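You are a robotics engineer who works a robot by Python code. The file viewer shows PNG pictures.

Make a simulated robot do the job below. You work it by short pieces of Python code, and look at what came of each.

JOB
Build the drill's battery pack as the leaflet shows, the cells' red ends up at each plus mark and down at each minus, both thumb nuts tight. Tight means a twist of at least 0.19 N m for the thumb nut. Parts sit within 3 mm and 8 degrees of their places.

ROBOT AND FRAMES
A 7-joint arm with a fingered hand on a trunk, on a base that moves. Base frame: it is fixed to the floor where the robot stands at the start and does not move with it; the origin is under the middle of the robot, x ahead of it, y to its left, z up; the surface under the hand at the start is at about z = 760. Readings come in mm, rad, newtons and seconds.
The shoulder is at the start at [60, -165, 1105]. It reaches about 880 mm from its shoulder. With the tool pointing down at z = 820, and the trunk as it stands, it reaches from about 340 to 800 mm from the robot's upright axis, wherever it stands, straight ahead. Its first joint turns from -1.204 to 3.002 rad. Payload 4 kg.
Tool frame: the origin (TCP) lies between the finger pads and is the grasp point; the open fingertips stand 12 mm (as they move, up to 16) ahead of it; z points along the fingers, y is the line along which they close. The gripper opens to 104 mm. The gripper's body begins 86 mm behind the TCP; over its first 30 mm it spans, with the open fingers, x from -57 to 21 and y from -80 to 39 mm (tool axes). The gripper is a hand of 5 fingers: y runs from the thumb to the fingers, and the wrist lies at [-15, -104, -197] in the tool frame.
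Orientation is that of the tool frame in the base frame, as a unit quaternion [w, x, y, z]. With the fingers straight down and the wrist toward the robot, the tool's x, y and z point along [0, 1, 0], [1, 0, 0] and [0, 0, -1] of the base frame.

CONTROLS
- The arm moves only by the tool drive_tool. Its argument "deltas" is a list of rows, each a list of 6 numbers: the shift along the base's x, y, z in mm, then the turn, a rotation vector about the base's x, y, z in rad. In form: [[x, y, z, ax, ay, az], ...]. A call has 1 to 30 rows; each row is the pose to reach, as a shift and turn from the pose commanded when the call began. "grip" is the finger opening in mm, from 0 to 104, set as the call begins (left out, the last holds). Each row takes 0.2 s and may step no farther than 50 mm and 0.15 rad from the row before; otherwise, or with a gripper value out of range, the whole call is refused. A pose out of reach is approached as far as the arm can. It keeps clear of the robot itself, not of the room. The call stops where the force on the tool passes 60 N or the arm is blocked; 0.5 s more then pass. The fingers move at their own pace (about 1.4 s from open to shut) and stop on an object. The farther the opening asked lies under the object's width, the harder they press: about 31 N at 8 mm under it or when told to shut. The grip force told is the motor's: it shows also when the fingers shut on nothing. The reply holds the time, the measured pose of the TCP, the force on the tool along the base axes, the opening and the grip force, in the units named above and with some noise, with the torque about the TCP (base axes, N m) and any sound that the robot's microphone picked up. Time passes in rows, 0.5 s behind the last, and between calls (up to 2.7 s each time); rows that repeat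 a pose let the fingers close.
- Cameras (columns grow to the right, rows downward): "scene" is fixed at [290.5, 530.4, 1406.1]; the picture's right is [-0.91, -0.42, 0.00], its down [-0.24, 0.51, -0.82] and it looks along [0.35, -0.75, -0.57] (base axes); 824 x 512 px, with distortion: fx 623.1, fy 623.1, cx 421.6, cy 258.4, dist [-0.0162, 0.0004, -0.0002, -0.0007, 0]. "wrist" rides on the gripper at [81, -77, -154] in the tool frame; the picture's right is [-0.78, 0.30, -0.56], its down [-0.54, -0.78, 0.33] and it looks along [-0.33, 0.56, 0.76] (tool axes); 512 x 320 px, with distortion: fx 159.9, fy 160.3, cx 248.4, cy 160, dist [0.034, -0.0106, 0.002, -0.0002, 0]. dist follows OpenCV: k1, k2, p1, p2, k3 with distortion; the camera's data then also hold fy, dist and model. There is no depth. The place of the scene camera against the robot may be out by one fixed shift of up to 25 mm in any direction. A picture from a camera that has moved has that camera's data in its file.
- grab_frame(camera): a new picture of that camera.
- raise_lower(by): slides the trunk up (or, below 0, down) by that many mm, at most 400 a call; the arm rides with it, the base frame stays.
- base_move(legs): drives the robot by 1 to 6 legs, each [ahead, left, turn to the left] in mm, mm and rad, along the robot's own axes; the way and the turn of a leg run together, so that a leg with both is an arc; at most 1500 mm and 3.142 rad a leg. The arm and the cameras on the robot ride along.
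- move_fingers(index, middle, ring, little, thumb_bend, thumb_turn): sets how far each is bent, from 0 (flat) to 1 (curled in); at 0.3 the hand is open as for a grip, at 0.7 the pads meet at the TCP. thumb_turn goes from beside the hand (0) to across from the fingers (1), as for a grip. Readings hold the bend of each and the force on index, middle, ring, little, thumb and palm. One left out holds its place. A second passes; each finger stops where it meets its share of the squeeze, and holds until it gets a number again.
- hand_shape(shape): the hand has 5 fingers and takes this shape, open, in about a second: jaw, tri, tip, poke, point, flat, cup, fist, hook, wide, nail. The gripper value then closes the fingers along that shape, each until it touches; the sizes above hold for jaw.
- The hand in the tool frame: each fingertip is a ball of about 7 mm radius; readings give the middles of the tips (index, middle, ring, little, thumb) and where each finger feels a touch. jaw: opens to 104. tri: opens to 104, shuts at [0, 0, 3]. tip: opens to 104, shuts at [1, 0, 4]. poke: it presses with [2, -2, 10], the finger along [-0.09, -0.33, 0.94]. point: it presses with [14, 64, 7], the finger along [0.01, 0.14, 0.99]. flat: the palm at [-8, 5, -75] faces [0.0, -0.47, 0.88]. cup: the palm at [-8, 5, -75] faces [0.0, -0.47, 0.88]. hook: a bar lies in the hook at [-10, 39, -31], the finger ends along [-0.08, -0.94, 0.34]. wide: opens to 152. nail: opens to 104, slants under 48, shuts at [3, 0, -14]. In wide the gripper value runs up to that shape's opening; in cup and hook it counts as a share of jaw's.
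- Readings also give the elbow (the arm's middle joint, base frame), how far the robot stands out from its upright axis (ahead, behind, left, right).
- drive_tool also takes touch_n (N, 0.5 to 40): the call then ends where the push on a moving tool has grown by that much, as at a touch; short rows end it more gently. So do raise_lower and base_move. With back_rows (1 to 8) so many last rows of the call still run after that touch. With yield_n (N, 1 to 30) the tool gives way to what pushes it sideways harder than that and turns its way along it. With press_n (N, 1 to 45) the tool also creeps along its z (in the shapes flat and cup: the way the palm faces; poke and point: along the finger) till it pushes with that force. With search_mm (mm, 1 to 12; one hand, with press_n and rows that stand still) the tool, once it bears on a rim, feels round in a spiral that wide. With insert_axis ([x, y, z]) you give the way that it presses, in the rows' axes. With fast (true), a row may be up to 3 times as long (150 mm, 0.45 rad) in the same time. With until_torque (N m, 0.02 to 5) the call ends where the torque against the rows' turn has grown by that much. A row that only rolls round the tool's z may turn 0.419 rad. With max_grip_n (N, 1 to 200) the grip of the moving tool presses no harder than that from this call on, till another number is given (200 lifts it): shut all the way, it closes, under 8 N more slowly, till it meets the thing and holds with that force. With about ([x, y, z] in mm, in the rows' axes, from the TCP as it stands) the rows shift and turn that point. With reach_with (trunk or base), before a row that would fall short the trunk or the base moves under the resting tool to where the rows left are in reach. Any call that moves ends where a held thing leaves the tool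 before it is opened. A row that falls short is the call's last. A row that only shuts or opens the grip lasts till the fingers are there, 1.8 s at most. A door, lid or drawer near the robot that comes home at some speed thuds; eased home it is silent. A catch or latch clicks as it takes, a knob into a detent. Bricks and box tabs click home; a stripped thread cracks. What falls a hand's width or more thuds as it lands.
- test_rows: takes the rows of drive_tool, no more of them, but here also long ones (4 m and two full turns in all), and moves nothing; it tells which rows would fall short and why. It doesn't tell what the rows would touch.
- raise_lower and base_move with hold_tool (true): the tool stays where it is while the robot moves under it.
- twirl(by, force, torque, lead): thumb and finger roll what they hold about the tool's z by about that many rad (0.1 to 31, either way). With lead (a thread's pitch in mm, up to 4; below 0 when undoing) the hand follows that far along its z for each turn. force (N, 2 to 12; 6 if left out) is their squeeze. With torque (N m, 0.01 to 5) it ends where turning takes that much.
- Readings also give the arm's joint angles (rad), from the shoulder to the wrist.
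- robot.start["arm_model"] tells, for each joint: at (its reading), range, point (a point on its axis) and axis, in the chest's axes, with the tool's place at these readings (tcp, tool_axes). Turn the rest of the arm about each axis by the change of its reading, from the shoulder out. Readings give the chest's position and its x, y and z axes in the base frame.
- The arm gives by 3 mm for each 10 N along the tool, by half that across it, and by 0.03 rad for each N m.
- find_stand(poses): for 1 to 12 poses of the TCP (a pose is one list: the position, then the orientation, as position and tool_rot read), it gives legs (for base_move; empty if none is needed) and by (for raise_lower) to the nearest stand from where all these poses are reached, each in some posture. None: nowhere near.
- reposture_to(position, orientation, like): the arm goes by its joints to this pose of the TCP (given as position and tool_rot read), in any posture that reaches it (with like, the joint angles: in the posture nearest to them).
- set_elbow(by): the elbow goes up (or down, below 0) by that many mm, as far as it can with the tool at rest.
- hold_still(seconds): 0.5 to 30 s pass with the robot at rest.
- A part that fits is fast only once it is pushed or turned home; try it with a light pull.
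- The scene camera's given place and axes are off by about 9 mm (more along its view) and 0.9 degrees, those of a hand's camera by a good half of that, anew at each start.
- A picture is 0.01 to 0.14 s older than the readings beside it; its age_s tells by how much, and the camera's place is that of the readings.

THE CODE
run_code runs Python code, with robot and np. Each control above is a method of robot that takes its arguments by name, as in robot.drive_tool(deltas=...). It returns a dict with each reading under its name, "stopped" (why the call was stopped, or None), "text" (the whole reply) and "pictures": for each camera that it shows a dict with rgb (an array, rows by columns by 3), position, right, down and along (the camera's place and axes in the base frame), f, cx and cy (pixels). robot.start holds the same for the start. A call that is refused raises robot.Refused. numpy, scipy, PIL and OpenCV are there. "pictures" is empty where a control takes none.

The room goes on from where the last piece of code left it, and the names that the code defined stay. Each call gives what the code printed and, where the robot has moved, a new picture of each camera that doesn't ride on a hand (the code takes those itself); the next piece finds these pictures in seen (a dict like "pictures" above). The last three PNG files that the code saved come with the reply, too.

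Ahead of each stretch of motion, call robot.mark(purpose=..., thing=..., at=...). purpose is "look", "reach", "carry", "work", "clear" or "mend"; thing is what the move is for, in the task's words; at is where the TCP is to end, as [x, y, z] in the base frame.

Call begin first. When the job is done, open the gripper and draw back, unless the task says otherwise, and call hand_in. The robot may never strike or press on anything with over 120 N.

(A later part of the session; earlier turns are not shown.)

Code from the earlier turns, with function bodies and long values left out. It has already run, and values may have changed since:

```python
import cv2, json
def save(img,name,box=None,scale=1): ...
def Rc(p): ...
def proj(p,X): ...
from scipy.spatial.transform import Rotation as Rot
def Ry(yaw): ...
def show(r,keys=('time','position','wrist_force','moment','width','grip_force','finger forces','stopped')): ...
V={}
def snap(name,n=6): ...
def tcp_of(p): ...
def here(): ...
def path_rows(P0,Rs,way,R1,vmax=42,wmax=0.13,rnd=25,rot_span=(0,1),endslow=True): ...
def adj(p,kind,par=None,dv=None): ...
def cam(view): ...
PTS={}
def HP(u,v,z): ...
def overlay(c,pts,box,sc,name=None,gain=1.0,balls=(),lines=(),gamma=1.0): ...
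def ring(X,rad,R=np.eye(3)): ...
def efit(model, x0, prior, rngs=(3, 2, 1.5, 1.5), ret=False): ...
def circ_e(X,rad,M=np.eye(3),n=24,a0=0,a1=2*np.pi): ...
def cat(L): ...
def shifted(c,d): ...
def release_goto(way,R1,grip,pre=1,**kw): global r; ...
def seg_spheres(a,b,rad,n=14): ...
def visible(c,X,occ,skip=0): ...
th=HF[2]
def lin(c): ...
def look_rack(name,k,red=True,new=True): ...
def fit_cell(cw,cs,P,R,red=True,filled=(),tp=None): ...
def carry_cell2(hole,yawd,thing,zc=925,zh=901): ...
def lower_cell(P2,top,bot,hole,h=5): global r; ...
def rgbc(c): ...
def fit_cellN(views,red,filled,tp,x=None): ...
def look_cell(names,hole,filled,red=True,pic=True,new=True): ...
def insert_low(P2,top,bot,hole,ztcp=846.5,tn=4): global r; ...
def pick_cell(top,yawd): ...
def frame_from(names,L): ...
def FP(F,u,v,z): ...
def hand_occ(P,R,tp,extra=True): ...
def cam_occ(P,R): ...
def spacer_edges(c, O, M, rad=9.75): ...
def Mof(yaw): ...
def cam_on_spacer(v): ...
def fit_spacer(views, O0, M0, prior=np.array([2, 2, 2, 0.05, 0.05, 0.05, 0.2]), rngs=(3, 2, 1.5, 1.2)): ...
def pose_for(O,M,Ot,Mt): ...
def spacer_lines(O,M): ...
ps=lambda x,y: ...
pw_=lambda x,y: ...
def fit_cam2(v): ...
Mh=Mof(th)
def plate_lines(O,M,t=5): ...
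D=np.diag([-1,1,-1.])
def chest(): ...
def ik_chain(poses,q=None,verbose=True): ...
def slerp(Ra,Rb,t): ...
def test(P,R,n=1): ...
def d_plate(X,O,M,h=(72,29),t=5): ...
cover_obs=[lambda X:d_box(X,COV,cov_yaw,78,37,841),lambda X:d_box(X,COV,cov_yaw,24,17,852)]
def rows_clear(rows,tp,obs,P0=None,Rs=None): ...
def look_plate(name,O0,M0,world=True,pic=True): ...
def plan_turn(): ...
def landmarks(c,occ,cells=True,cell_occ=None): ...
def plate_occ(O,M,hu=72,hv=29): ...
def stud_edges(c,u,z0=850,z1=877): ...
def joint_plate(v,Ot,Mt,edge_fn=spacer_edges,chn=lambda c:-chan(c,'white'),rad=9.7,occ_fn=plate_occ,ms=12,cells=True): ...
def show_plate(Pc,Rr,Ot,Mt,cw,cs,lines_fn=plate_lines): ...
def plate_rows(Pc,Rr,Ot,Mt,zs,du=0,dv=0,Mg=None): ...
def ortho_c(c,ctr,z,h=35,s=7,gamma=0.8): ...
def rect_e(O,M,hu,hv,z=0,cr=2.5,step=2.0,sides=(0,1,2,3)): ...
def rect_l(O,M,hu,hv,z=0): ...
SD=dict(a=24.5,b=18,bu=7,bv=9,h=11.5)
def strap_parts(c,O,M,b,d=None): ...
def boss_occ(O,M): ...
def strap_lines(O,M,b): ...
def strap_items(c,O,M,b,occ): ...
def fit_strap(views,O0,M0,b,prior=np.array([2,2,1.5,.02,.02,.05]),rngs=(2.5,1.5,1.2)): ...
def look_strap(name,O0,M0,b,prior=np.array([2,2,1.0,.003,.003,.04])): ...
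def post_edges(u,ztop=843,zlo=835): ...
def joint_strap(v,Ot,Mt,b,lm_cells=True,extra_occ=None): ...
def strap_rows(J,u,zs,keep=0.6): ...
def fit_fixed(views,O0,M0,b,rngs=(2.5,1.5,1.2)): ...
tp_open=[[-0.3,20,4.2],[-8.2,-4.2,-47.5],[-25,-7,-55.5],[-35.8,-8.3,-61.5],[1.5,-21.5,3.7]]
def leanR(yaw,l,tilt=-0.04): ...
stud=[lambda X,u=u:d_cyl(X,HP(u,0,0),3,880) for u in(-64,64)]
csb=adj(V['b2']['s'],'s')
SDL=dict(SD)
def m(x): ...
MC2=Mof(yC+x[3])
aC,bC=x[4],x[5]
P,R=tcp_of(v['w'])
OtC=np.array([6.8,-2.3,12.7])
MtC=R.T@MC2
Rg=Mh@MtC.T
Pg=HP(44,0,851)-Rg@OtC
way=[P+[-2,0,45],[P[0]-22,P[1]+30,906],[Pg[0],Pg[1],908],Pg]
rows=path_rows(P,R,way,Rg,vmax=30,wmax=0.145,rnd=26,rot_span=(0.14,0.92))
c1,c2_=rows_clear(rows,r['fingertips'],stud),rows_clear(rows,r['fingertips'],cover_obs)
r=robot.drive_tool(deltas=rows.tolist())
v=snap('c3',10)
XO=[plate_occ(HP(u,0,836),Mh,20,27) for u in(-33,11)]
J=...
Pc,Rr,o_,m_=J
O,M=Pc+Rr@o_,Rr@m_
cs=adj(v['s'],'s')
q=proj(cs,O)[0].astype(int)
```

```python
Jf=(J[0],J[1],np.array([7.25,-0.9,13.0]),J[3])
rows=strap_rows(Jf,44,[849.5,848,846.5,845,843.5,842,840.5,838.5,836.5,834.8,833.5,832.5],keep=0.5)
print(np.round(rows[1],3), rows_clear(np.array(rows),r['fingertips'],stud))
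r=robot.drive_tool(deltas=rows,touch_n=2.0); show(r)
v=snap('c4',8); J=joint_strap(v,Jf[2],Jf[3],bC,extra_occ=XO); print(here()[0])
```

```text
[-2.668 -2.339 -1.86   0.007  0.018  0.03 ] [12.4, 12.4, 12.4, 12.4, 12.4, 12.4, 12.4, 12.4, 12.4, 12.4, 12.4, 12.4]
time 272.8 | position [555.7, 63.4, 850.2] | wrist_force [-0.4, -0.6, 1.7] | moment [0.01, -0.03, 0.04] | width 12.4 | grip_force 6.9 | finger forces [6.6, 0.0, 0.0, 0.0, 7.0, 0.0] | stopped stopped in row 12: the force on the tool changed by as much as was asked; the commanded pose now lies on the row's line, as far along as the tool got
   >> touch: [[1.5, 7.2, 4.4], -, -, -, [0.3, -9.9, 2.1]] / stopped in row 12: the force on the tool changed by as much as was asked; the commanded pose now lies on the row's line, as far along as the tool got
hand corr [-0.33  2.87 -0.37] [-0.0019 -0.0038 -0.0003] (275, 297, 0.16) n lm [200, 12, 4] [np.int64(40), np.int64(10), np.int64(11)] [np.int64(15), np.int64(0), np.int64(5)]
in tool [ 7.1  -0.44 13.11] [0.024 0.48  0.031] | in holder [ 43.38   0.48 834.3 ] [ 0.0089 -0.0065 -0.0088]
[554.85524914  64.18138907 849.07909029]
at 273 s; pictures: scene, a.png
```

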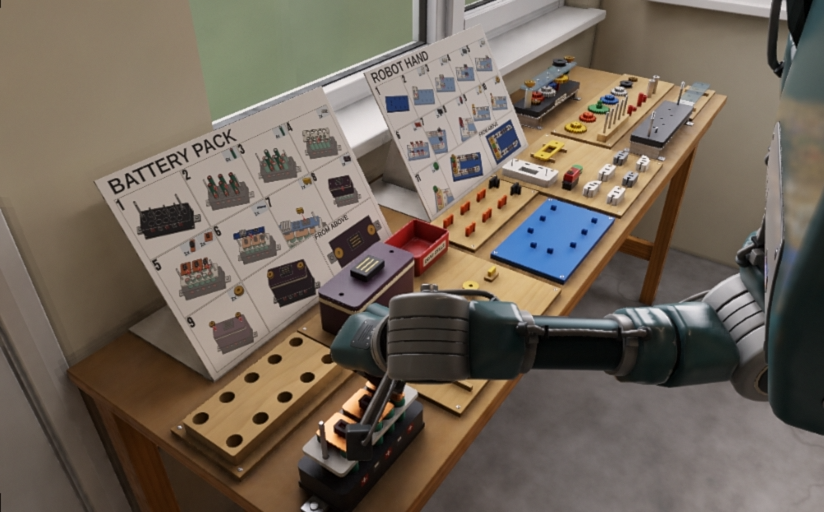

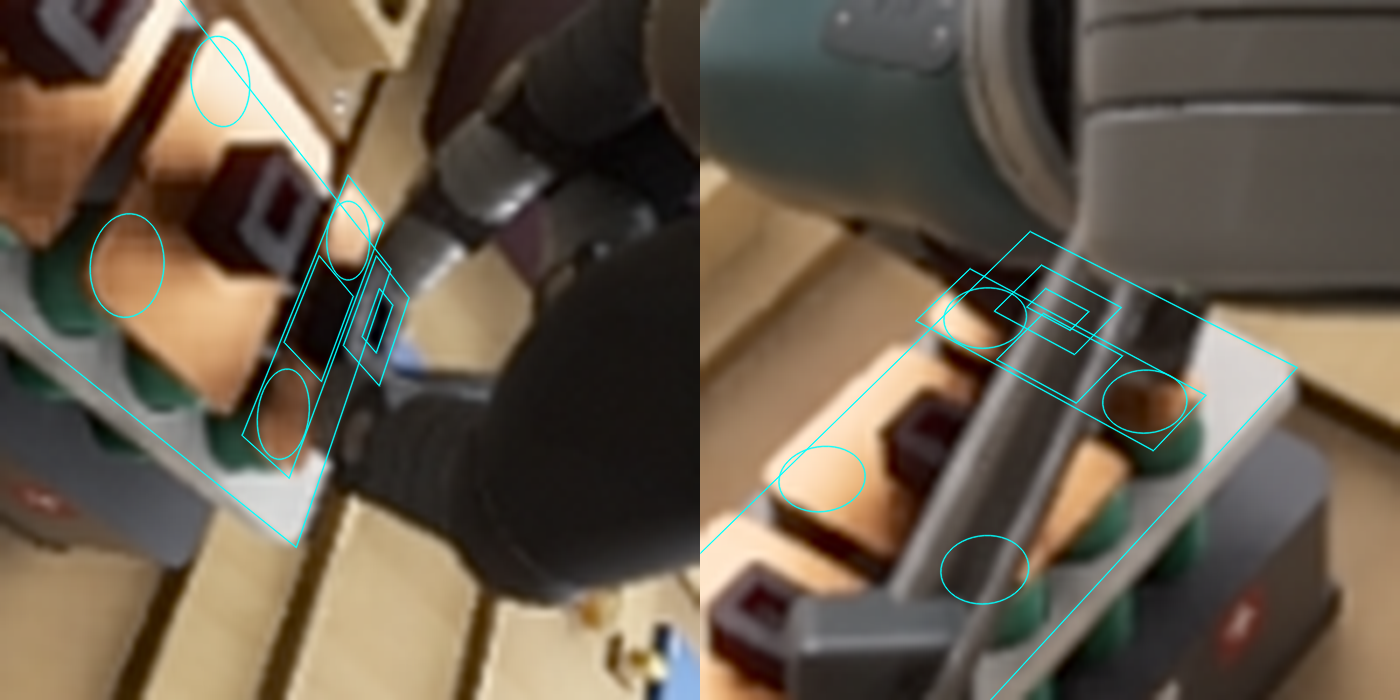

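```python
CV={k:adj(V[k]['w'],'w') for k in ('b2','b4','c0','c1','a0','a1','b0')}
CV['S']=csb
for k in('v1','v2','v3'): CV[k]=cam(k)
def ortho_f(c,O,M,hu,hv,s=6,z=0,gamma=0.8):
    us=np.arange(-hu,hu,1/s); vs=np.arange(hv,-hv,-1/s); Vv,U=np.meshgrid(vs,us,indexing='ij')
    X=O+np.c_[U.ravel(),Vv.ravel(),np.full(U.size,z)]@M.T
    uv=proj(c,X).astype(np.float32); cc=(X-c['position'])@Rc(c); uv[(cc[:,2]<1)|((cc[:,0]**2+cc[:,1]**2)>4.5*cc[:,2]**2)]=-10
    im=cv2.remap(c['rgb'].astype(np.float32),uv[:,0].reshape(U.shape),uv[:,1].reshape(U.shape),cv2.INTER_CUBIC)
    im=(255*(np.clip(im,0,255)/255.)**gamma).astype(np.uint8)
    for u in range(-int(hu//10)*10,int(hu)+1,10):
        for w in range(-int(hv//10)*10,int(hv)+1,10):
            cv2.drawMarker(im,(int((u+hu)*s),int((hv-w)*s)),(0,255,255) if (u and w) else (255,0,255),cv2.MARKER_CROSS,5,1)
    return im
OBd=(PTS['bL']+PTS['bR'])/2; dd=PTS['bR']-PTS['bL']; yB=np.arctan2(dd[0],-dd[1]); print(OBd,yB); MBd=Mof(yB)
ims=[ortho_f(CV[k],OBd,MBd,80,25,5) for k in ('S','v1','v2','v3','b2','c0','a0','c1')]
save(np.vstack([np.hstack(ims[i:i+2]) for i in range(0,8,2)]),'a.png')
for k in CV: print(k,np.round(MBd.T@(CV[k]['position']-OBd)))
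```

```text
[ 569.91101789 -102.6237267   779.2188183 ] -0.16426455581052676
b2 [ 97. -23. 166.]
b4 [ 98. -19. 156.]
c0 [ 70. -71. 110.]
c1 [ 71. -67. 101.]
a0 [ 35. -36. 191.]
a1 [ 29. -42. 156.]
b0 [ 97. -23. 166.]
S [-573. -370.  607.]
v1 [ -10. -130.  518.]
v2 [-53. -93. 337.]
v3 [-59.  -4. 261.]
at 273 s; pictures: a.png
```

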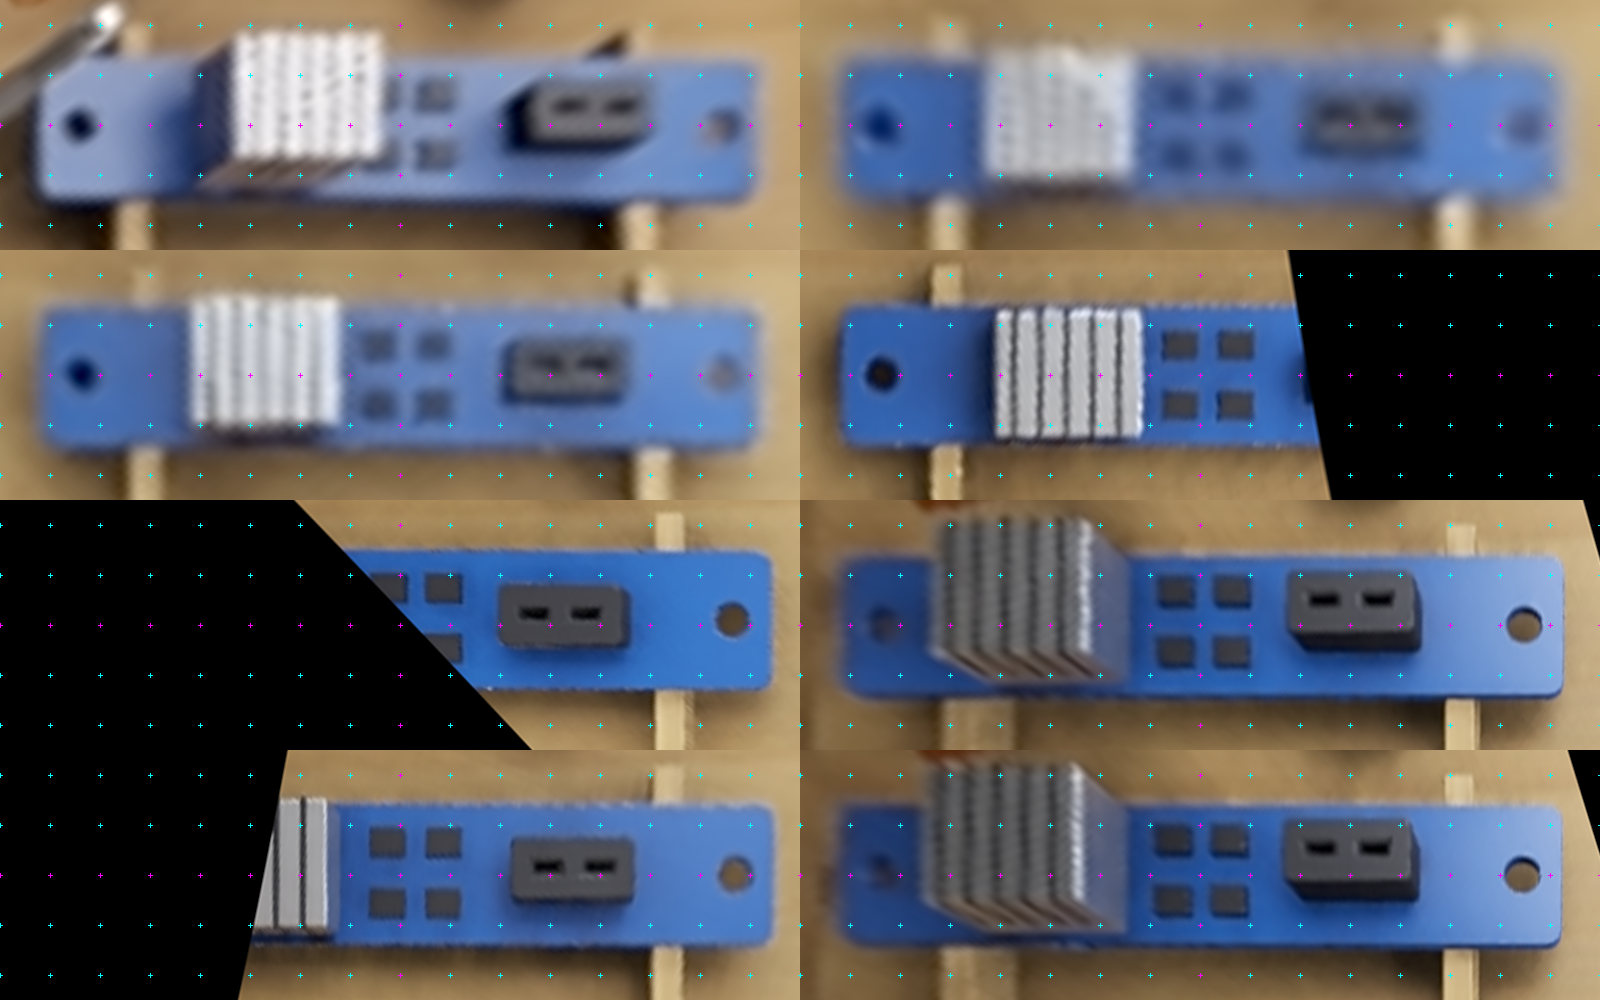

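```python
BD=dict(a=72,b=14,hr=3.5,hu=-28,ha=14,hb=12,hh=9,su=32,sa=12,sb=6,sh=4.8,t=1.6)
def board_parts(c,O,M,d=None):
    d=d or BD; q=M.T@(c['position']-O)
    far=lambda u0:(0 if q[0]<u0 else 1,2 if q[1]<0 else 3)
    nearv=3 if q[1]<0 else 2
    out=[rect_e(O,M,d['a'],d['b'],0,4,40,(5-nearv,)),rect_e(O,M,d['a'],d['b'],0,4,9,(0,) if q[0]<72 else ()) if q[0]<72 else rect_e(O,M,d['a'],d['b'],-d['t'],4,9,(0,)),
         rect_e(O,M,d['a'],d['b'],0 if q[0]>-72 else -d['t'],4,9,(1,)),
         rect_e(O,M,d['a'],d['b'],-d['t'] if abs(q[1])>14 else 0,4,40,(nearv,))]
    for u in(-64,64):
        az=np.arctan2(q[1],q[0]-u)
        out.append(circ_e(O+M@[u,0,0],d['hr'],M,14,az-1.9,az+1.9))
    out.append(rect_e(O+M@[d['hu'],0,0],M,d['ha'],d['hb'],d['hh'],2,10))
    out.append(rect_e(O+M@[d['su'],0,0],M,d['sa'],d['sb'],d['sh'],2,8,far(d['su'])))
    out.append(rect_e(O+M@[d['su'],0,0],M,d['sa'],d['sb'],0,2,8,[k for k in range(4) if k not in far(d['su'])]))
    return out
def hs_occ(O,M): g=np.array([[BD['hu']+a,b,z] for a in np.linspace(-10.5,10.5,7) for b in np.linspace(-8.5,8.5,6) for z in(2.5,5.5)]); return O+g@M.T,np.full(len(g),5.)
def board_items(c,O,M,occ):
    ps=board_parts(c,O,M); o2=cat([occ,hs_occ(O,M)]) if occ is not None else hs_occ(O,M); out=[]
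    for k,p_ in enumerate(ps):
        m_=visible(c,p_[0],o2) if k!=6 else (visible(c,p_[0],occ) if occ is not None else np.ones(len(p_[0]),bool))
        uv=proj(c,p_[0]); h,w=c['rgb'].shape[:2]; m_&=(uv[:,0]>5)&(uv[:,0]<w-6)&(uv[:,1]>5)&(uv[:,1]<h-6); out.append(m_)
    return out
def board_lines(O,M,d=None):
    d=d or BD; return [rect_l(O,M,d['a'],d['b']),rect_l(O+M@[d['hu'],0,0],M,d['ha'],d['hb'],d['hh']),rect_l(O+M@[d['su'],0,0],M,d['sa'],d['sb'],d['sh']),rect_l(O+M@[d['su'],0,0],M,d['sa'],d['sb'],0)]+[np.r_[circ_e(O+M@[u,0,0],d['hr'],M,24)[0],[O+M@[u+d['hr'],0,0]]] for u in(-64,64)]
ks=['S','v2','v3','b2','c0','a0','c1','a1']; keys=list(BD)
its={k:board_items(CV[k],OBd,MBd,None) for k in ks}; chs={k:rgbc(CV[k]) for k in ks}
def un(x):
    d=dict(zip(keys,x[4:4+len(keys)])); cs_={}
    for j,k in enumerate(ks): cs_[k]=shifted(CV[k],np.r_[x[16+3*j:19+3*j],0,0,0])
    return OBd+x[:3],Mof(yB+x[3]),d,cs_
def m(x):
    O,M,d,cs_=un(x); return [(cs_[k],chs[k],*[e[m_] for e in p_],6) for k in ks for p_,m_ in zip(board_parts(cs_[k],O,M,d),its[k]) if m_.any()]
sh0={'b2':[-1,2,-1],'a0':[-1,2.5,-1],'a1':[-1,2.5,-1]}
x0=np.r_[0,0,0,0,list(BD.values()),np.concatenate([sh0.get(k,[0,0,0]) for k in ks])]
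pr=np.r_[1,1,1,.01,[1,1,.5,1,1,1,1.5,1,1,1,1,.3],np.concatenate([[.1]*3 if k in('S','v2','v3') else [2]*3 for k in ks])]
x,i=efit(m,x0,pr,(2.5,1.5,1.2)); O,M,d,cs_=un(x); print(np.round(x[:4],3),{k:round(float(v_),2) for k,v_ in d.items()},np.round(x[16:].reshape(-1,3),1).tolist(),i)
OBd2,MBd2=O,M; BDfit=d
ims=[]
for k in ['S','v3','c0','a0']:
    q=proj(cs_[k],O+M@[(-30 if k=='v3' else 15),0,0])[0].astype(int); h=50 if k in('S','v3') else 90
    ims.append(overlay(cs_[k],[],(q[0]-h,q[1]-h,q[0]+h,q[1]+h),700/2/h,lines=board_lines(O,M,d),gamma=0.8)[:699,:699])
save(np.vstack([np.hstack(ims[:2]),np.hstack(ims[2:])]),'a.png')
for k in ('s3','s6','s9','s12','s14'): print(k,V[k]['r']['shape'],V[k]['r']['width'],V[k]['r']['fingertips'],V[k]['r'].get('touch'))
```

```text
[-0.067 -0.22  -0.094 -0.001] {'a': 71.9, 'b': 13.8, 'hr': 3.38, 'hu': -27.86, 'ha': 14.06, 'hb': 12.16, 'hh': 10.1, 'su': 31.99, 'sa': 11.92, 'sb': 5.77, 'sh': 6.81, 't': 0.2} [[0.1, 0.0, 0.0], [-0.0, -0.1, -0.0], [-0.0, 0.1, -0.0], [-0.8, 2.3, 0.0], [0.1, 0.3, -0.4], [0.6, 2.1, -2.9], [-0.1, -0.1, -0.4], [0.8, 1.5, -0.9]] (1179, 1218, 0.18)
s3 tri 39.8 [[8.6, 27.0, 4.6], [-9.2, 26.4, 4.3], [-24.8, -7.1, -58.1], [-36.2, -7.4, -63.5], [-0.1, -28.2, 3.3]] None
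s6 tri 65.4 [[8.2, 40.0, 3.9], [-8.4, 40.3, 3.1], [-24.9, -7.0, -56.0], [-35.8, -8.8, -62.1], [-0.4, -42.3, 3.3]] [[9.0, 47.3, 5.9], [-8.2, 48.4, 6.9], None, None, None]
s9 tri 54.1 [[8.1, 35.2, 3.9], [-8.0, 35.2, 3.9], [-24.6, -4.2, -64.8], [-37.2, -5.8, -70.3], [-1.9, -35.5, 2.3]] [[9.4, 30.1, 4.1], [-8.2, 30.0, 4.3], None, None, [-1.0, -29.5, 2.5]]
s12 tri 54.5 [[9.4, 34.9, 4.1], [-8.6, 35.8, 4.3], [-24.6, -4.2, -64.8], [-37.2, -5.8, -70.3], [-1.0, -35.0, 3.1]] [[9.2, 29.8, 3.8], [-8.7, 29.6, 3.8], None, None, [-0.8, -29.0, 2.7]]
s14 tri 54.0 [[8.4, 35.4, 3.4], [-7.5, 34.4, 4.4], [-24.6, -4.2, -64.8], [-37.2, -5.8, -70.3], [-0.2, -34.4, 2.6]] [[7.8, 30.2, 4.2], [-7.5, 29.8, 3.8], None, None, [-0.1, -28.7, 3.1]]
at 273 s; pictures: a.png
```

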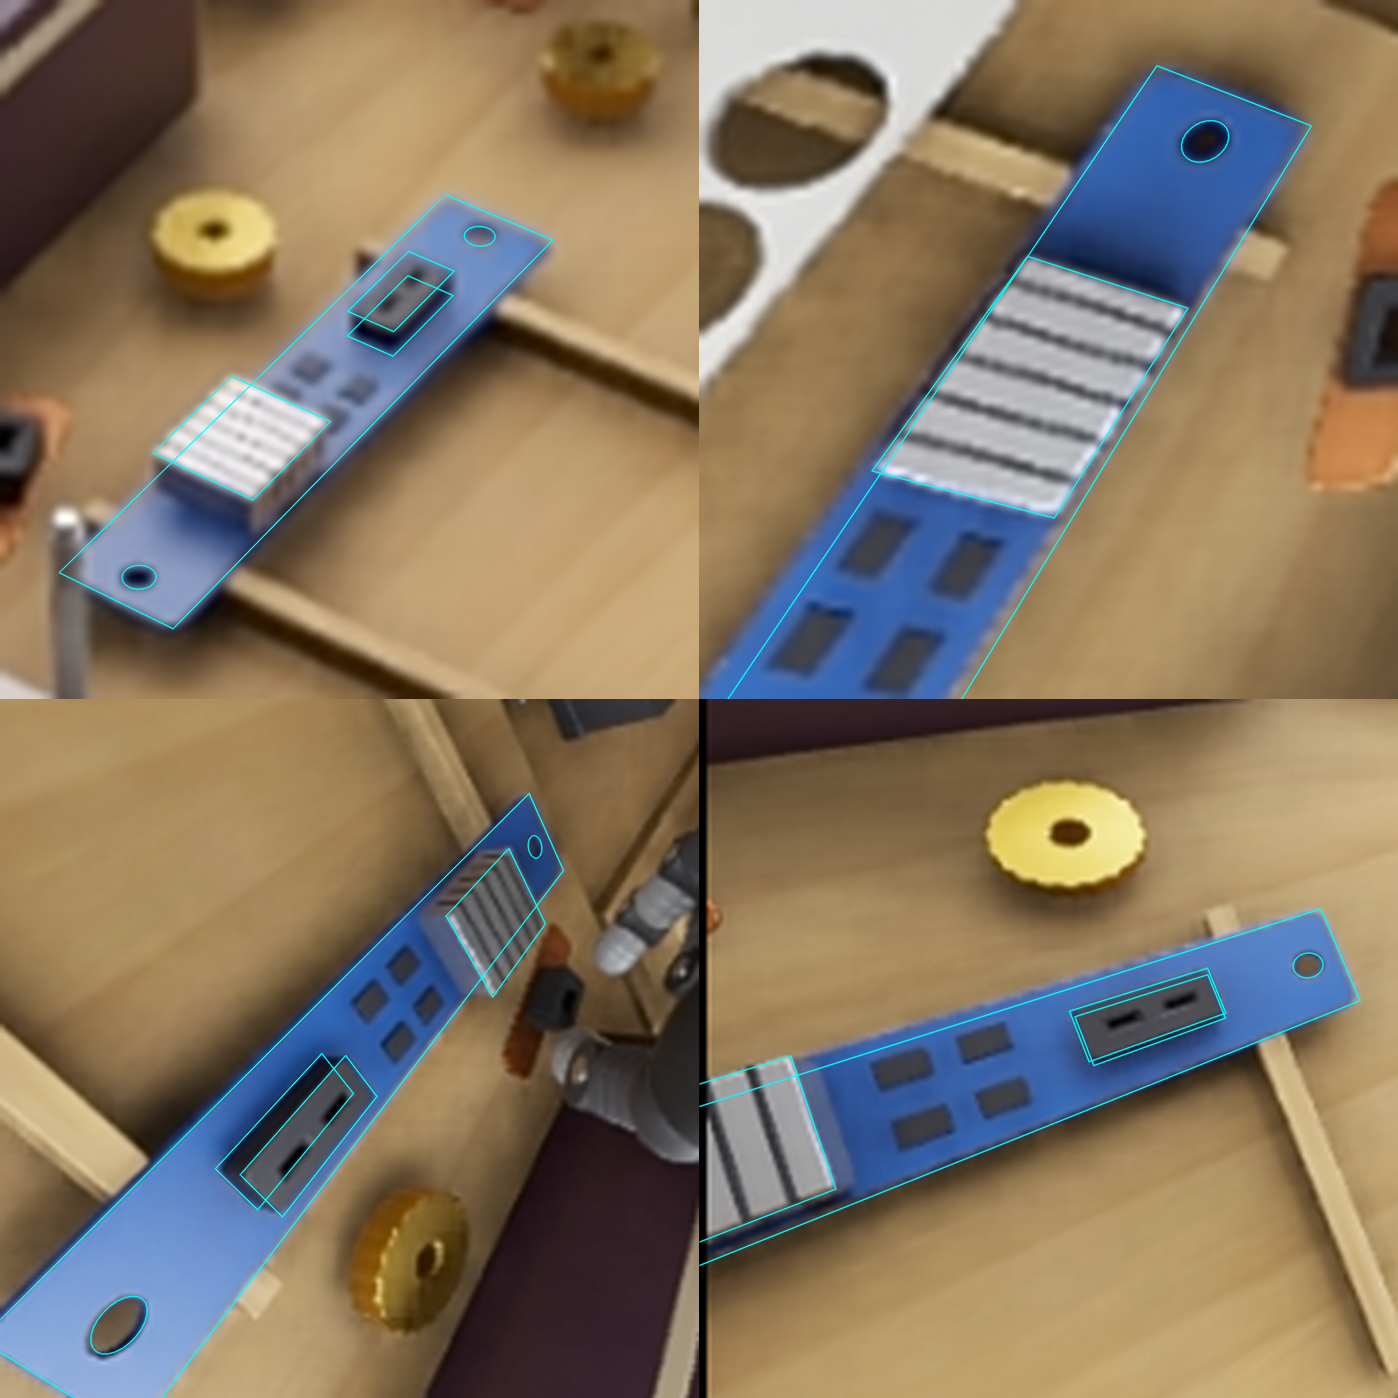

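```python
BD.update({k:float(v_) for k,v_ in BDfit.items()}); BD['t']=0.5
OBd,MBd=OBd2,MBd2
Rb=Ry(th)@Rot.from_rotvec([-0.025,0,0]).as_matrix()
Pb=OBd+MBd@[-27,0,7.6]-Rb@[0,-0.5,3.6]; print(Pb)
P0,Rs=here()
way=[P0+[0,0,60],[Pb[0]-3,Pb[1]+25,905],[Pb[0],Pb[1],866]]
rows=path_rows(P0,Rs,way,Rb,rnd=30,rot_span=(0.3,0.9))
cl=rows_clear(rows,tp_open,stud); print(cl); assert min(cl)>5
robot.mark(purpose='reach',thing='board',at=list(np.round(Pb,1)))
release_goto(way,Rb,27,pre=2,rot_span=(0.3,0.9))
r=robot.hand_shape(shape='tri'); show(r)
v=snap('d0',6); cs=adj(v['s'],'s'); cw=adj(v['w'],'w')
q=proj(cs,HP(20,0,835))[0].astype(int)
SDS=dict(SD)
Ls=strap_lines(HP(44,0,834.5),Mh,bC)
q2=proj(cw,HP(30,0,835))[0].astype(int); print(q2)
save(np.hstack([overlay(cs,[],(q[0]-50,q[1]-50,q[0]+50,q[1]+50),7,lines=Ls,gamma=0.7),overlay(cw,[],(0,0,512,320),700/320,lines=Ls+board_lines(OBd,MBd),gamma=0.7)]),'a.png')
```

```text
[574.68506099 -76.27797583 790.33627274]
[9.4, 14.8, 12.4, 18.7, 37.9, 65.3, 87.6, 99.0]
time 276.1 | position [574.4, -77.8, 866.0] | wrist_force [0.1, -0.6, -0.3] | moment [0.02, 0.01, -0.03] | width 27.9 | grip_force 0.1 | finger forces [0.1, 0.0, 0.0, 0.0, 0.0, 0.1] | stopped None
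   tcp [574.  -74.4 868.5] err [-0.7  1.9  2.5] rot err [-0.0008  0.0056 -0.0016] rows 10
time 277.0 | position [574.1, -77.6, 866.0] | wrist_force [-0.2, -0.2, 0.5] | moment [0.0, -0.03, -0.01] | width 101.8 | grip_force 0.0 | finger forces [0.0, 0.0, 0.0, 0.0, 0.1, 0.0] | stopped None
[ 67 161]
at 277 s; pictures: scene, a.png
```

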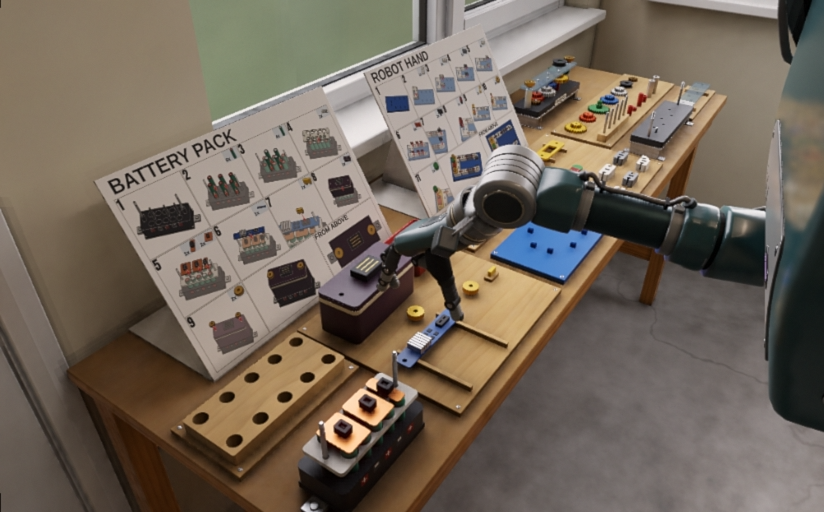

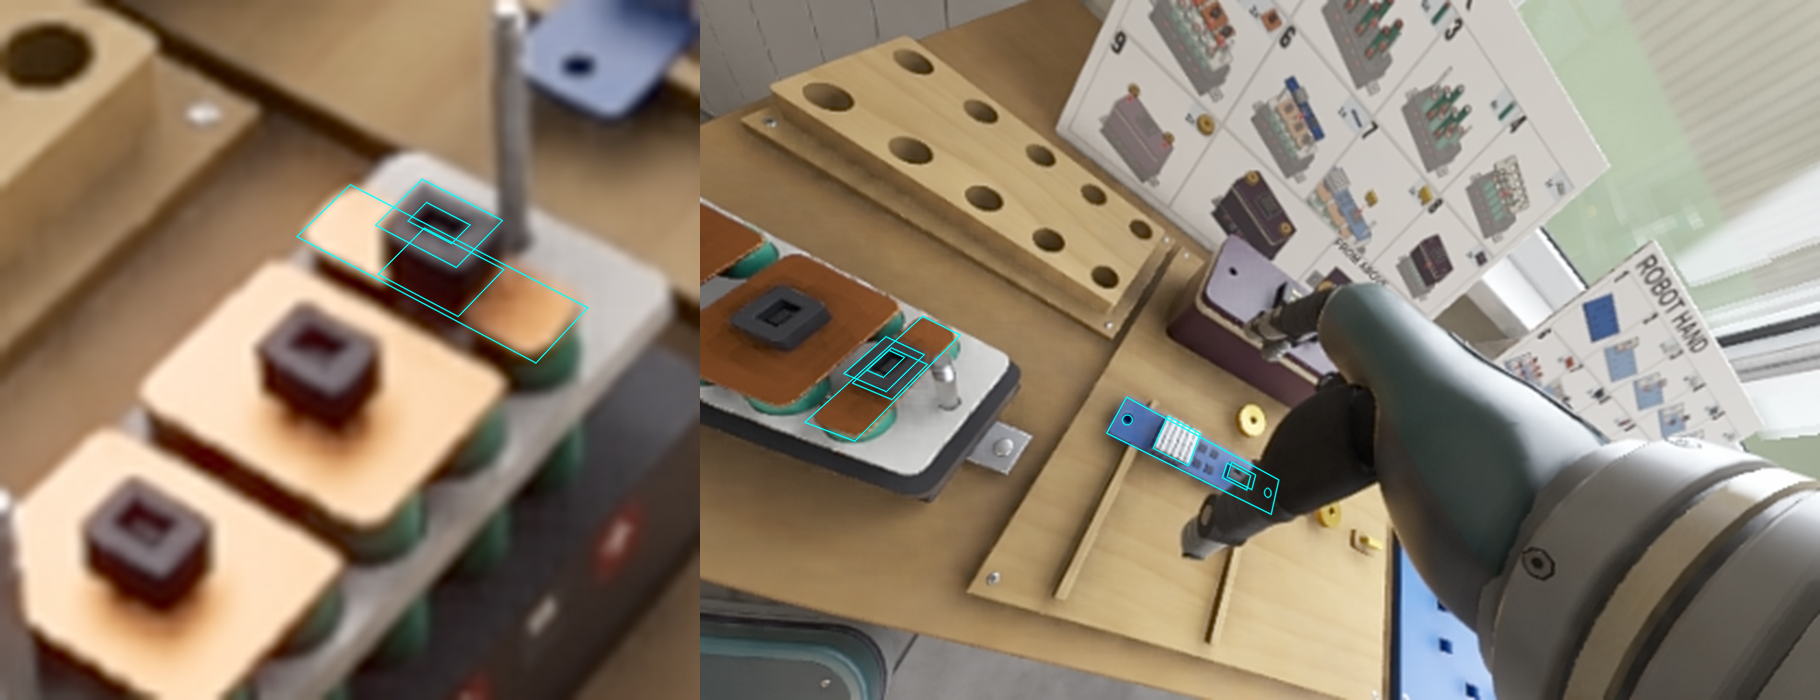

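```python
def hand_on_board(v,O,M,occ_extra=(),name='a.png'):
    P,R=tcp_of(v['w']); cw=adj(v['w'],'w'); occ=cat([hand_occ(P,R,v['r']['fingertips'])]+list(occ_extra))
    LM=landmarks(cw,occ,False); it=board_items(cw,O,M,occ); ch=rgbc(cw)
    def m(x):
        c=shifted(cw,x); return [(c,*l) for l in LM]+[(c,ch,*[e[k] for e in p_],6) for p_,k in zip(board_parts(c,O,M),it) if k.any()]
    x,i=efit(m,np.zeros(6),np.array([2,2,2,.004,.004,.004]),(3,2,1.2))
    Q=Rot.from_rotvec(x[3:6]).as_matrix(); Pc=cw['position']+x[:3]+Q@(P-cw['position']); Rr=Q@R
    print('corr',np.round(Pc-P,2),np.round(x[3:],4),i,[len(l[1]) for l in LM],[int(k.sum()) for k in it])
    c=shifted(cw,x); overlay(c,[],(165,120,305,245),6,name,lines=board_lines(O,M),gamma=0.7,balls=[(Pc+Rr@t,7) for t in np.array(v['r']['fingertips'])[[0,1,4]]])
    return Pc,Rr
Pc,Rr=hand_on_board(v,OBd,MBd)
rows=path_rows(Pc,Rr,[Pb+[0,0,7]],Rb,vmax=16)
print(len(rows))
r=robot.drive_tool(deltas=rows.tolist(),grip=36,max_grip_n=8); show(r); print(r['fingertips'])
v=snap('d1',6); Pc,Rr=hand_on_board(v,OBd,MBd); print(np.round(Pc-Pb,2),np.round(Rot.from_matrix(Rr@Rb.T).as_rotvec(),4))
```

```text
corr [-0.36  0.73 -0.7 ] [ 0.0003  0.0005 -0.0027] (333, 335, 0.19) [200] [24, 0, 9, 29, 14, 0, 40, 6, 13]
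6
time 278.7 | position [575.2, -80.1, 795.9] | wrist_force [0.1, 0.4, -0.9] | moment [0.0, -0.03, 0.02] | width 38.3 | grip_force 5.7 | finger forces [0.0, 0.0, 0.0, 0.0, 0.0, 0.1] | stopped None
[[9.3, 25.0, 3.9], [-9.3, 25.0, 2.5], [-25.3, -7.2, -56.0], [-37.0, -7.6, -61.8], [0.2, -25.6, 2.9]]
corr [-0.76  0.66  1.35] [-0.0001  0.0021 -0.0005] (230, 268, 0.2) [180] [13, 0, 9, 12, 14, 0, 40, 0, 0]
[-0.2  -0.72  6.98] [0.0037 0.0013 0.0061]
at 279 s; pictures: scene, a.png
```

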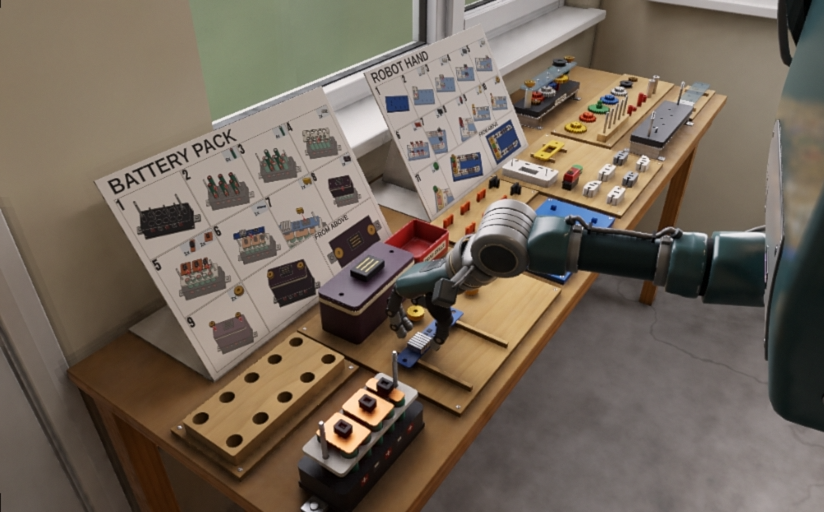

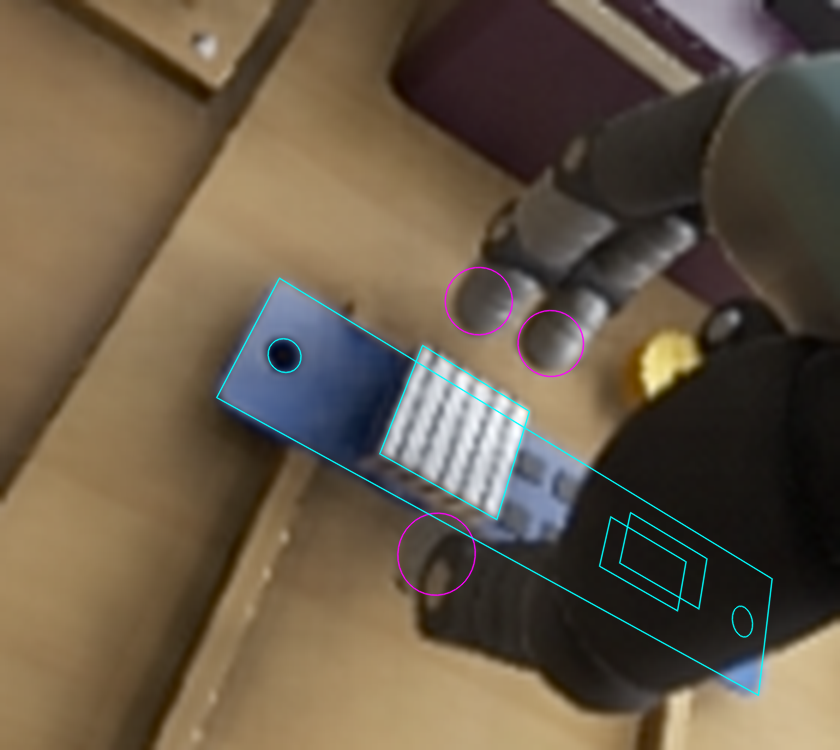

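```python
d=Pb-Pc+MBd@[-0.3,0,0]; rv=Rot.from_matrix(Rb@Rr.T).as_rotvec()
r=robot.drive_tool(deltas=[list(d*k)+list(rv*k) for k in (0.5,0.9,1)],touch_n=2.5); show(r)
if not r['stopped']:
    r=robot.drive_tool(deltas=[[0]*6]*4,grip=14,max_grip_n=8); show(r); print(r['fingertips'])
v=snap('d2',6); Pc,Rr=hand_on_board(v,OBd,MBd); print(np.round(Pc-Pb,2),np.round(Rot.from_matrix(Rr@Rb.T).as_rotvec(),4))
```

```text
time 279.5 | position [576.0, -79.5, 789.4] | wrist_force [0.5, -0.5, 0.2] | moment [-0.01, -0.01, -0.02] | width 36.0 | grip_force 0.0 | finger forces [0.0, 0.0, 0.0, 0.1, 0.1, 0.0] | stopped None
time 281.8 | position [576.0, -79.5, 789.6] | wrist_force [-0.8, -0.2, 0.7] | moment [0.01, 0.0, 0.02] | width 19.6 | grip_force 8.6 | finger forces [2.8, 3.6, 0.1, 0.0, 6.3, 0.0] | stopped None
   >> mean force: [-0.1, -0.19, -0.01] / touch: [[8.7, 11.3, 4.2], [-8.6, 11.0, 3.6], -, -, [0.8, -13.3, 3.4]]
[[8.0, 17.2, 4.4], [-8.9, 15.9, 3.9], [-24.8, -6.2, -65.0], [-36.9, -5.3, -69.7], [0.8, -18.4, 3.7]]
corr [-1.98  2.93  1.62] [-0.0015 -0.0004 -0.0077] (202, 257, 0.29) [180] [12, 0, 9, 10, 14, 0, 32, 0, 0]
[-1.92  1.2   0.65] [-0.0054 -0.0039 -0.0097]
at 282 s; pictures: scene, a.png
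```

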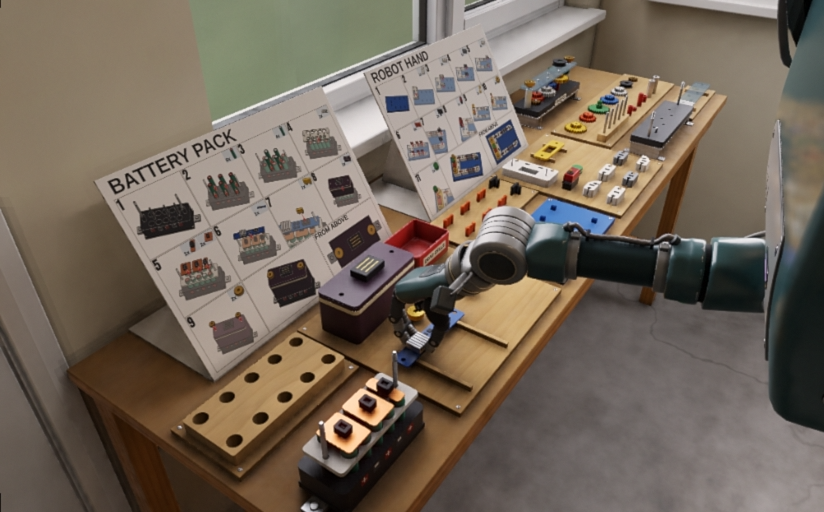

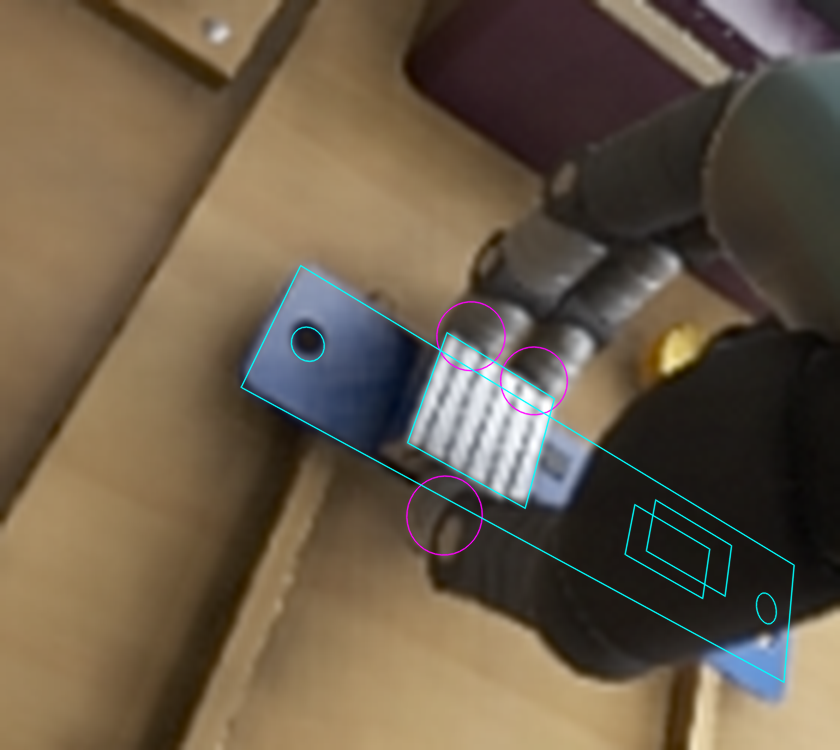

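```python
def arm_occ(P,R,v):
    w=P+R@[-15,-104,-197]; e=np.array(v['r']['elbow']); return seg_spheres(w,e,52,14)
def joint_board(v,Ot,Mt,pri=(1,1,.8,.03,.02,.04),rngs=(3,2,1.2),lm_extra=None,box=(165,120,315,255),hs=75):
    P,R=tcp_of(v['w']); cw=adj(v['w'],'w'); cs=adj(v['s'],'s'); tp=v['r']['fingertips']
    occ=cat([hand_occ(P,R,tp)]+[seg_spheres(HP(u,0,800),HP(u,0,877),4.5,25) for u in(-64,64)]); occs=cat([occ,cam_occ(P,R),arm_occ(P,R,v)]); O,M=P+R@Ot,R@Mt
    oc2=cat([occ,plate_occ(O,M,74,16),hs_occ(O,M)])
    LM=landmarks(cw,oc2,False)
    if lm_extra: LM+=lm_extra(cw,oc2)
    iw=board_items(cw,O,M,occ); isn=board_items(cs,O,M,occs); chw,chs=rgbc(cw),rgbc(cs)
    def pose(x):
        Q=Rot.from_rotvec(x[3:6]).as_matrix(); return cw['position']+x[:3]+Q@(P-cw['position']),Q@R,Ot+x[6:9],Mt@Rot.from_rotvec(x[9:12]).as_matrix()
    def m(x):
        c=shifted(cw,x[:6]); Pc,Rr,o_,m_=pose(x); O,M=Pc+Rr@o_,Rr@m_
        out=[(c,*l) for l in LM]
        for cc,ch,it in((c,chw,iw),(cs,chs,isn)): out+=[(cc,ch,*[e[k] for e in p_],6) for p_,k in zip(board_parts(cc,O,M),it) if k.any()]
        return out
    x,i=efit(m,np.zeros(12),np.array([1.5,1.5,1.5,.003,.003,.003,*pri]),rngs)
    Pc,Rr,o_,m_=pose(x); O,M=Pc+Rr@o_,Rr@m_
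    print('hand corr',np.round(x[:3],2),np.round(x[3:6],4),i,'n lm',[len(l[1]) for l in LM],[int(k.sum()) for k in iw],[int(k.sum()) for k in isn])
    print('in tool',np.round(o_,2),np.round(Rot.from_matrix(m_@D).as_rotvec(),3),'| in holder',np.round(Mh.T@(O-HP(0,0,0)),2),np.round(Rot.from_matrix(Mh.T@M).as_rotvec(),4))
    for u in(-64,64): print('  hole',u,np.round(Mh.T@(O+M@[u,0,-1]-HP(u,0,0)),2))
    c=shifted(cw,x[:6]); Ls=board_lines(O,M)+[ring(HP(u,0,879.5),2.5) for u in(-64,64)]; q=proj(cs,O)[0].astype(int)
    a=overlay(c,[],box,760/(box[3]-box[1]),lines=Ls,gamma=0.7); b=overlay(cs,[],(q[0]-hs,q[1]-hs,q[0]+hs,q[1]+hs),760/2/hs,lines=Ls,gamma=0.7); h=min(len(a),len(b))
    save(np.hstack([a[:h],b[:h]]),'a.png')
    return Pc,Rr,o_,m_
P,R=tcp_of(v['w'])
M0=Rot.from_rotvec([0,0,-0.04]).as_matrix()@MBd; O0=OBd+MBd@[-28,0,0]+M0@[28,0,0]+[-0.5,0,0]
J=joint_board(v,R.T@(O0-P-[-0.8,0.7,1.3]),R.T@M0); J=joint_board(v,J[2],J[3])
```

```text
hand corr [0.42 2.38 1.23] [ 0.0007  0.0023 -0.0018] (285, 335, 0.19) n lm [180] [12, 0, 9, 12, 14, 0, 31, 0, 0] [14, 0, 6, 11, 14, 0, 32, 0, 0]
in tool [-27.28  -0.48  11.  ] [0.034 0.006 0.03 ] | in holder [208.12  43.21 779.45] [-0.0069  0.0037 -0.0338]
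  hole -64 [208.15  45.37 778.68]
  hole 64 [208.08  41.04 778.22]
hand corr [0.39 2.33 1.18] [ 0.0007  0.002  -0.0017] (283, 330, 0.2) n lm [180] [11, 0, 9, 10, 14, 0, 31, 0, 0] [13, 0, 6, 11, 14, 0, 31, 0, 0]
in tool [-27.28  -0.44  10.97] [0.035 0.006 0.029] | in holder [208.16  43.3  779.44] [-0.0082  0.0032 -0.0329]
  hole -64 [208.19  45.4  778.64]
  hole 64 [208.12  41.19 778.25]
at 282 s; pictures: a.png
```

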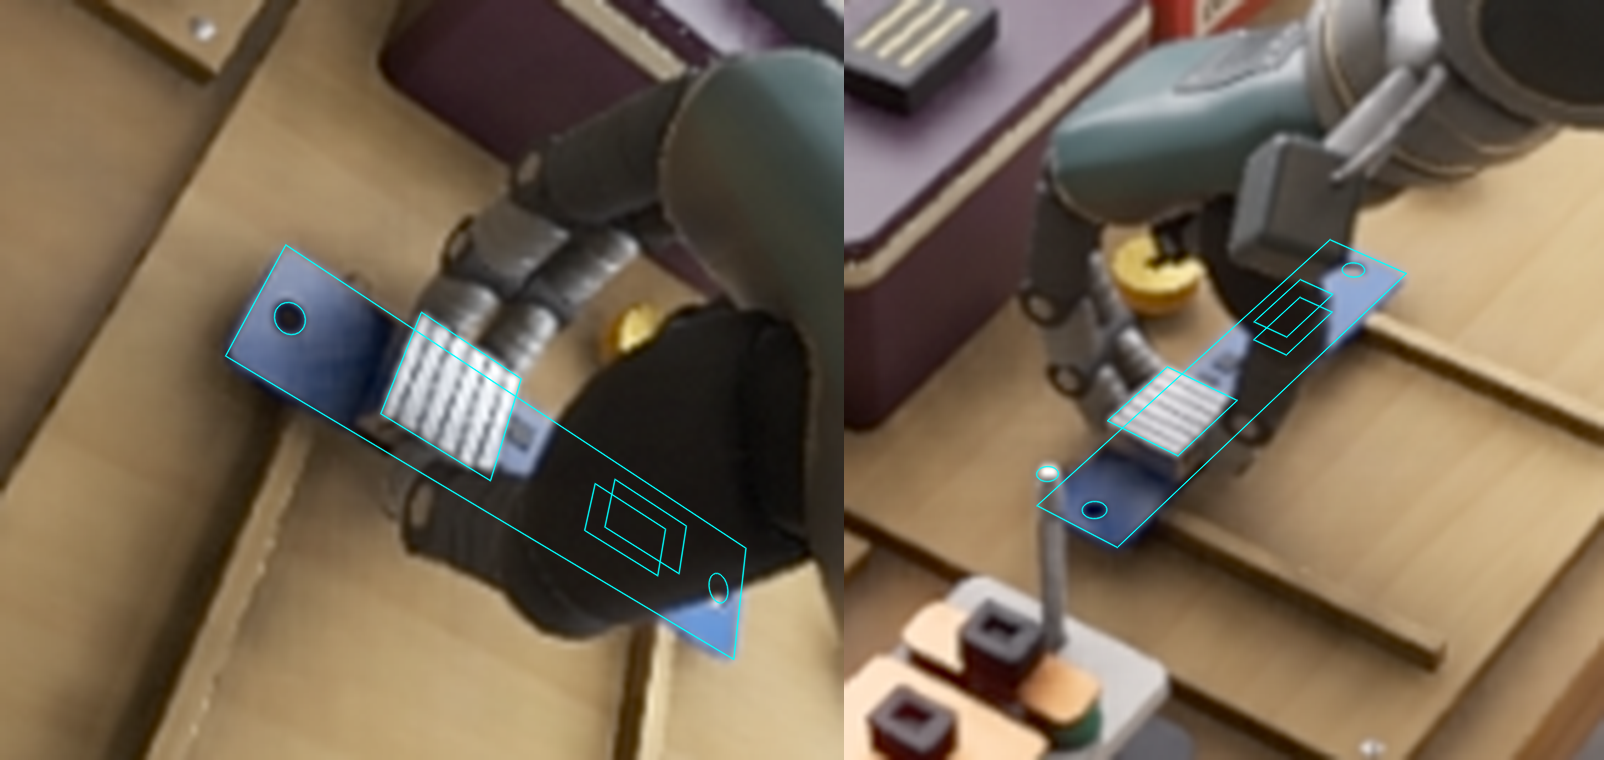

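```python
Pc,Rr,Ot,Mt=J
Pg,Rg=pose_for(HP(0,0,886.5),Mh@Rot.from_rotvec([-0.005,0,0]).as_matrix(),Ot,Mt); print(Pg)
way=[Pc+[0,0,45],Pc+Mh@[-25,-12,119],[Pg[0],Pg[1],909],Pg]
rows=path_rows(Pc,Rr,way,Rg,vmax=24,rnd=30)
print(len(rows),[np.round(Mh.T@(Pc+d[:3]+Rot.from_rotvec(d[3:]).as_matrix()@Rr@Ot-HP(0,0,0))).tolist() for d in rows])
robot.mark(purpose='carry',thing='board',at=list(np.round(Pg-[0,0,38],1)))
r=robot.drive_tool(deltas=rows.tolist()); show(r); print(r['fingertips'])
def lm_straps(c,occ):
    out=[]; ch=rgbc(c); o2=cat([occ]+[boss_occ(HP(u,0,834.5),Mh) for u in(-33,11,44)])
    for u,b in((-33,18.2),(11,18.2),(44,7.4)):
        E=strap_parts(c,HP(u,0,834.5),Mh,b,SDL)[0]; k=visible(c,E[0],o2)
        if k.any(): out.append((ch,*[e[k] for e in E],10))
    return out
v=snap('d3',10); J=joint_board(v,Ot,Mt,lm_extra=lm_straps); J=joint_board(v,J[2],J[3],lm_extra=lm_straps,rngs=(1.5,1.2))
```

```text
[565.27931466 136.9563167  897.31705535]
17 [[208.0, 43.0, 789.0], [208.0, 43.0, 801.0], [207.0, 43.0, 817.0], [204.0, 42.0, 835.0], [198.0, 39.0, 854.0], [191.0, 36.0, 874.0], [178.0, 31.0, 892.0], [156.0, 27.0, 898.0], [132.0, 23.0, 898.0], [109.0, 19.0, 898.0], [87.0, 15.0, 898.0], [65.0, 11.0, 898.0], [45.0, 8.0, 898.0], [28.0, 5.0, 898.0], [12.0, 2.0, 898.0], [1.0, 0.0, 896.0], [0.0, 0.0, 886.0]]
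time 285.7 | position [565.7, 131.8, 897.1] | wrist_force [-0.6, 0.8, -1.0] | moment [0.01, 0.01, -0.02] | width 19.5 | grip_force 7.3 | finger forces [2.9, 3.7, 0.0, 0.0, 6.3, 0.1] | stopped None
   >> touch: [[9.5, 10.9, 4.0], [-8.1, 11.2, 3.7], -, -, [-0.6, -12.9, 3.0]]
[[8.0, 17.2, 4.4], [-8.9, 15.9, 3.9], [-25.1, -4.9, -64.7], [-37.6, -4.8, -70.8], [0.8, -18.4, 3.7]]
hand corr [-1.19  0.93 -0.67] [-0.0002 -0.005  -0.001 ] (341, 343, 0.17) n lm [129, 29, 20, 15] [11, 0, 9, 10, 14, 0, 31, 0, 0] [8, 7, 9, 17, 14, 5, 15, 0, 0]
in tool [-26.49  -1.14   9.84] [0.027 0.017 0.018] | in holder [  0.13  -0.03 886.62] [0.0061 0.0151 0.0112]
  hole -64 [  0.12  -0.74 886.58]
  hole 64 [  0.1    0.7  884.66]
hand corr [-1.26  0.98 -0.77] [-0.0004 -0.0052 -0.0011] (339, 342, 0.17) n lm [129, 28, 20, 15] [11, 0, 9, 10, 14, 0, 32, 0, 0] [8, 7, 9, 16, 14, 5, 15, 0, 0]
in tool [-26.35  -1.29   9.49] [0.028 0.02  0.017] | in holder [ -0.01  -0.24 886.9 ] [0.0059 0.0172 0.0126]
  hole -64 [ -0.02  -1.04 887.  ]
  hole 64 [ -0.05   0.58 884.8 ]
at 286 s; pictures: scene, a.png
```

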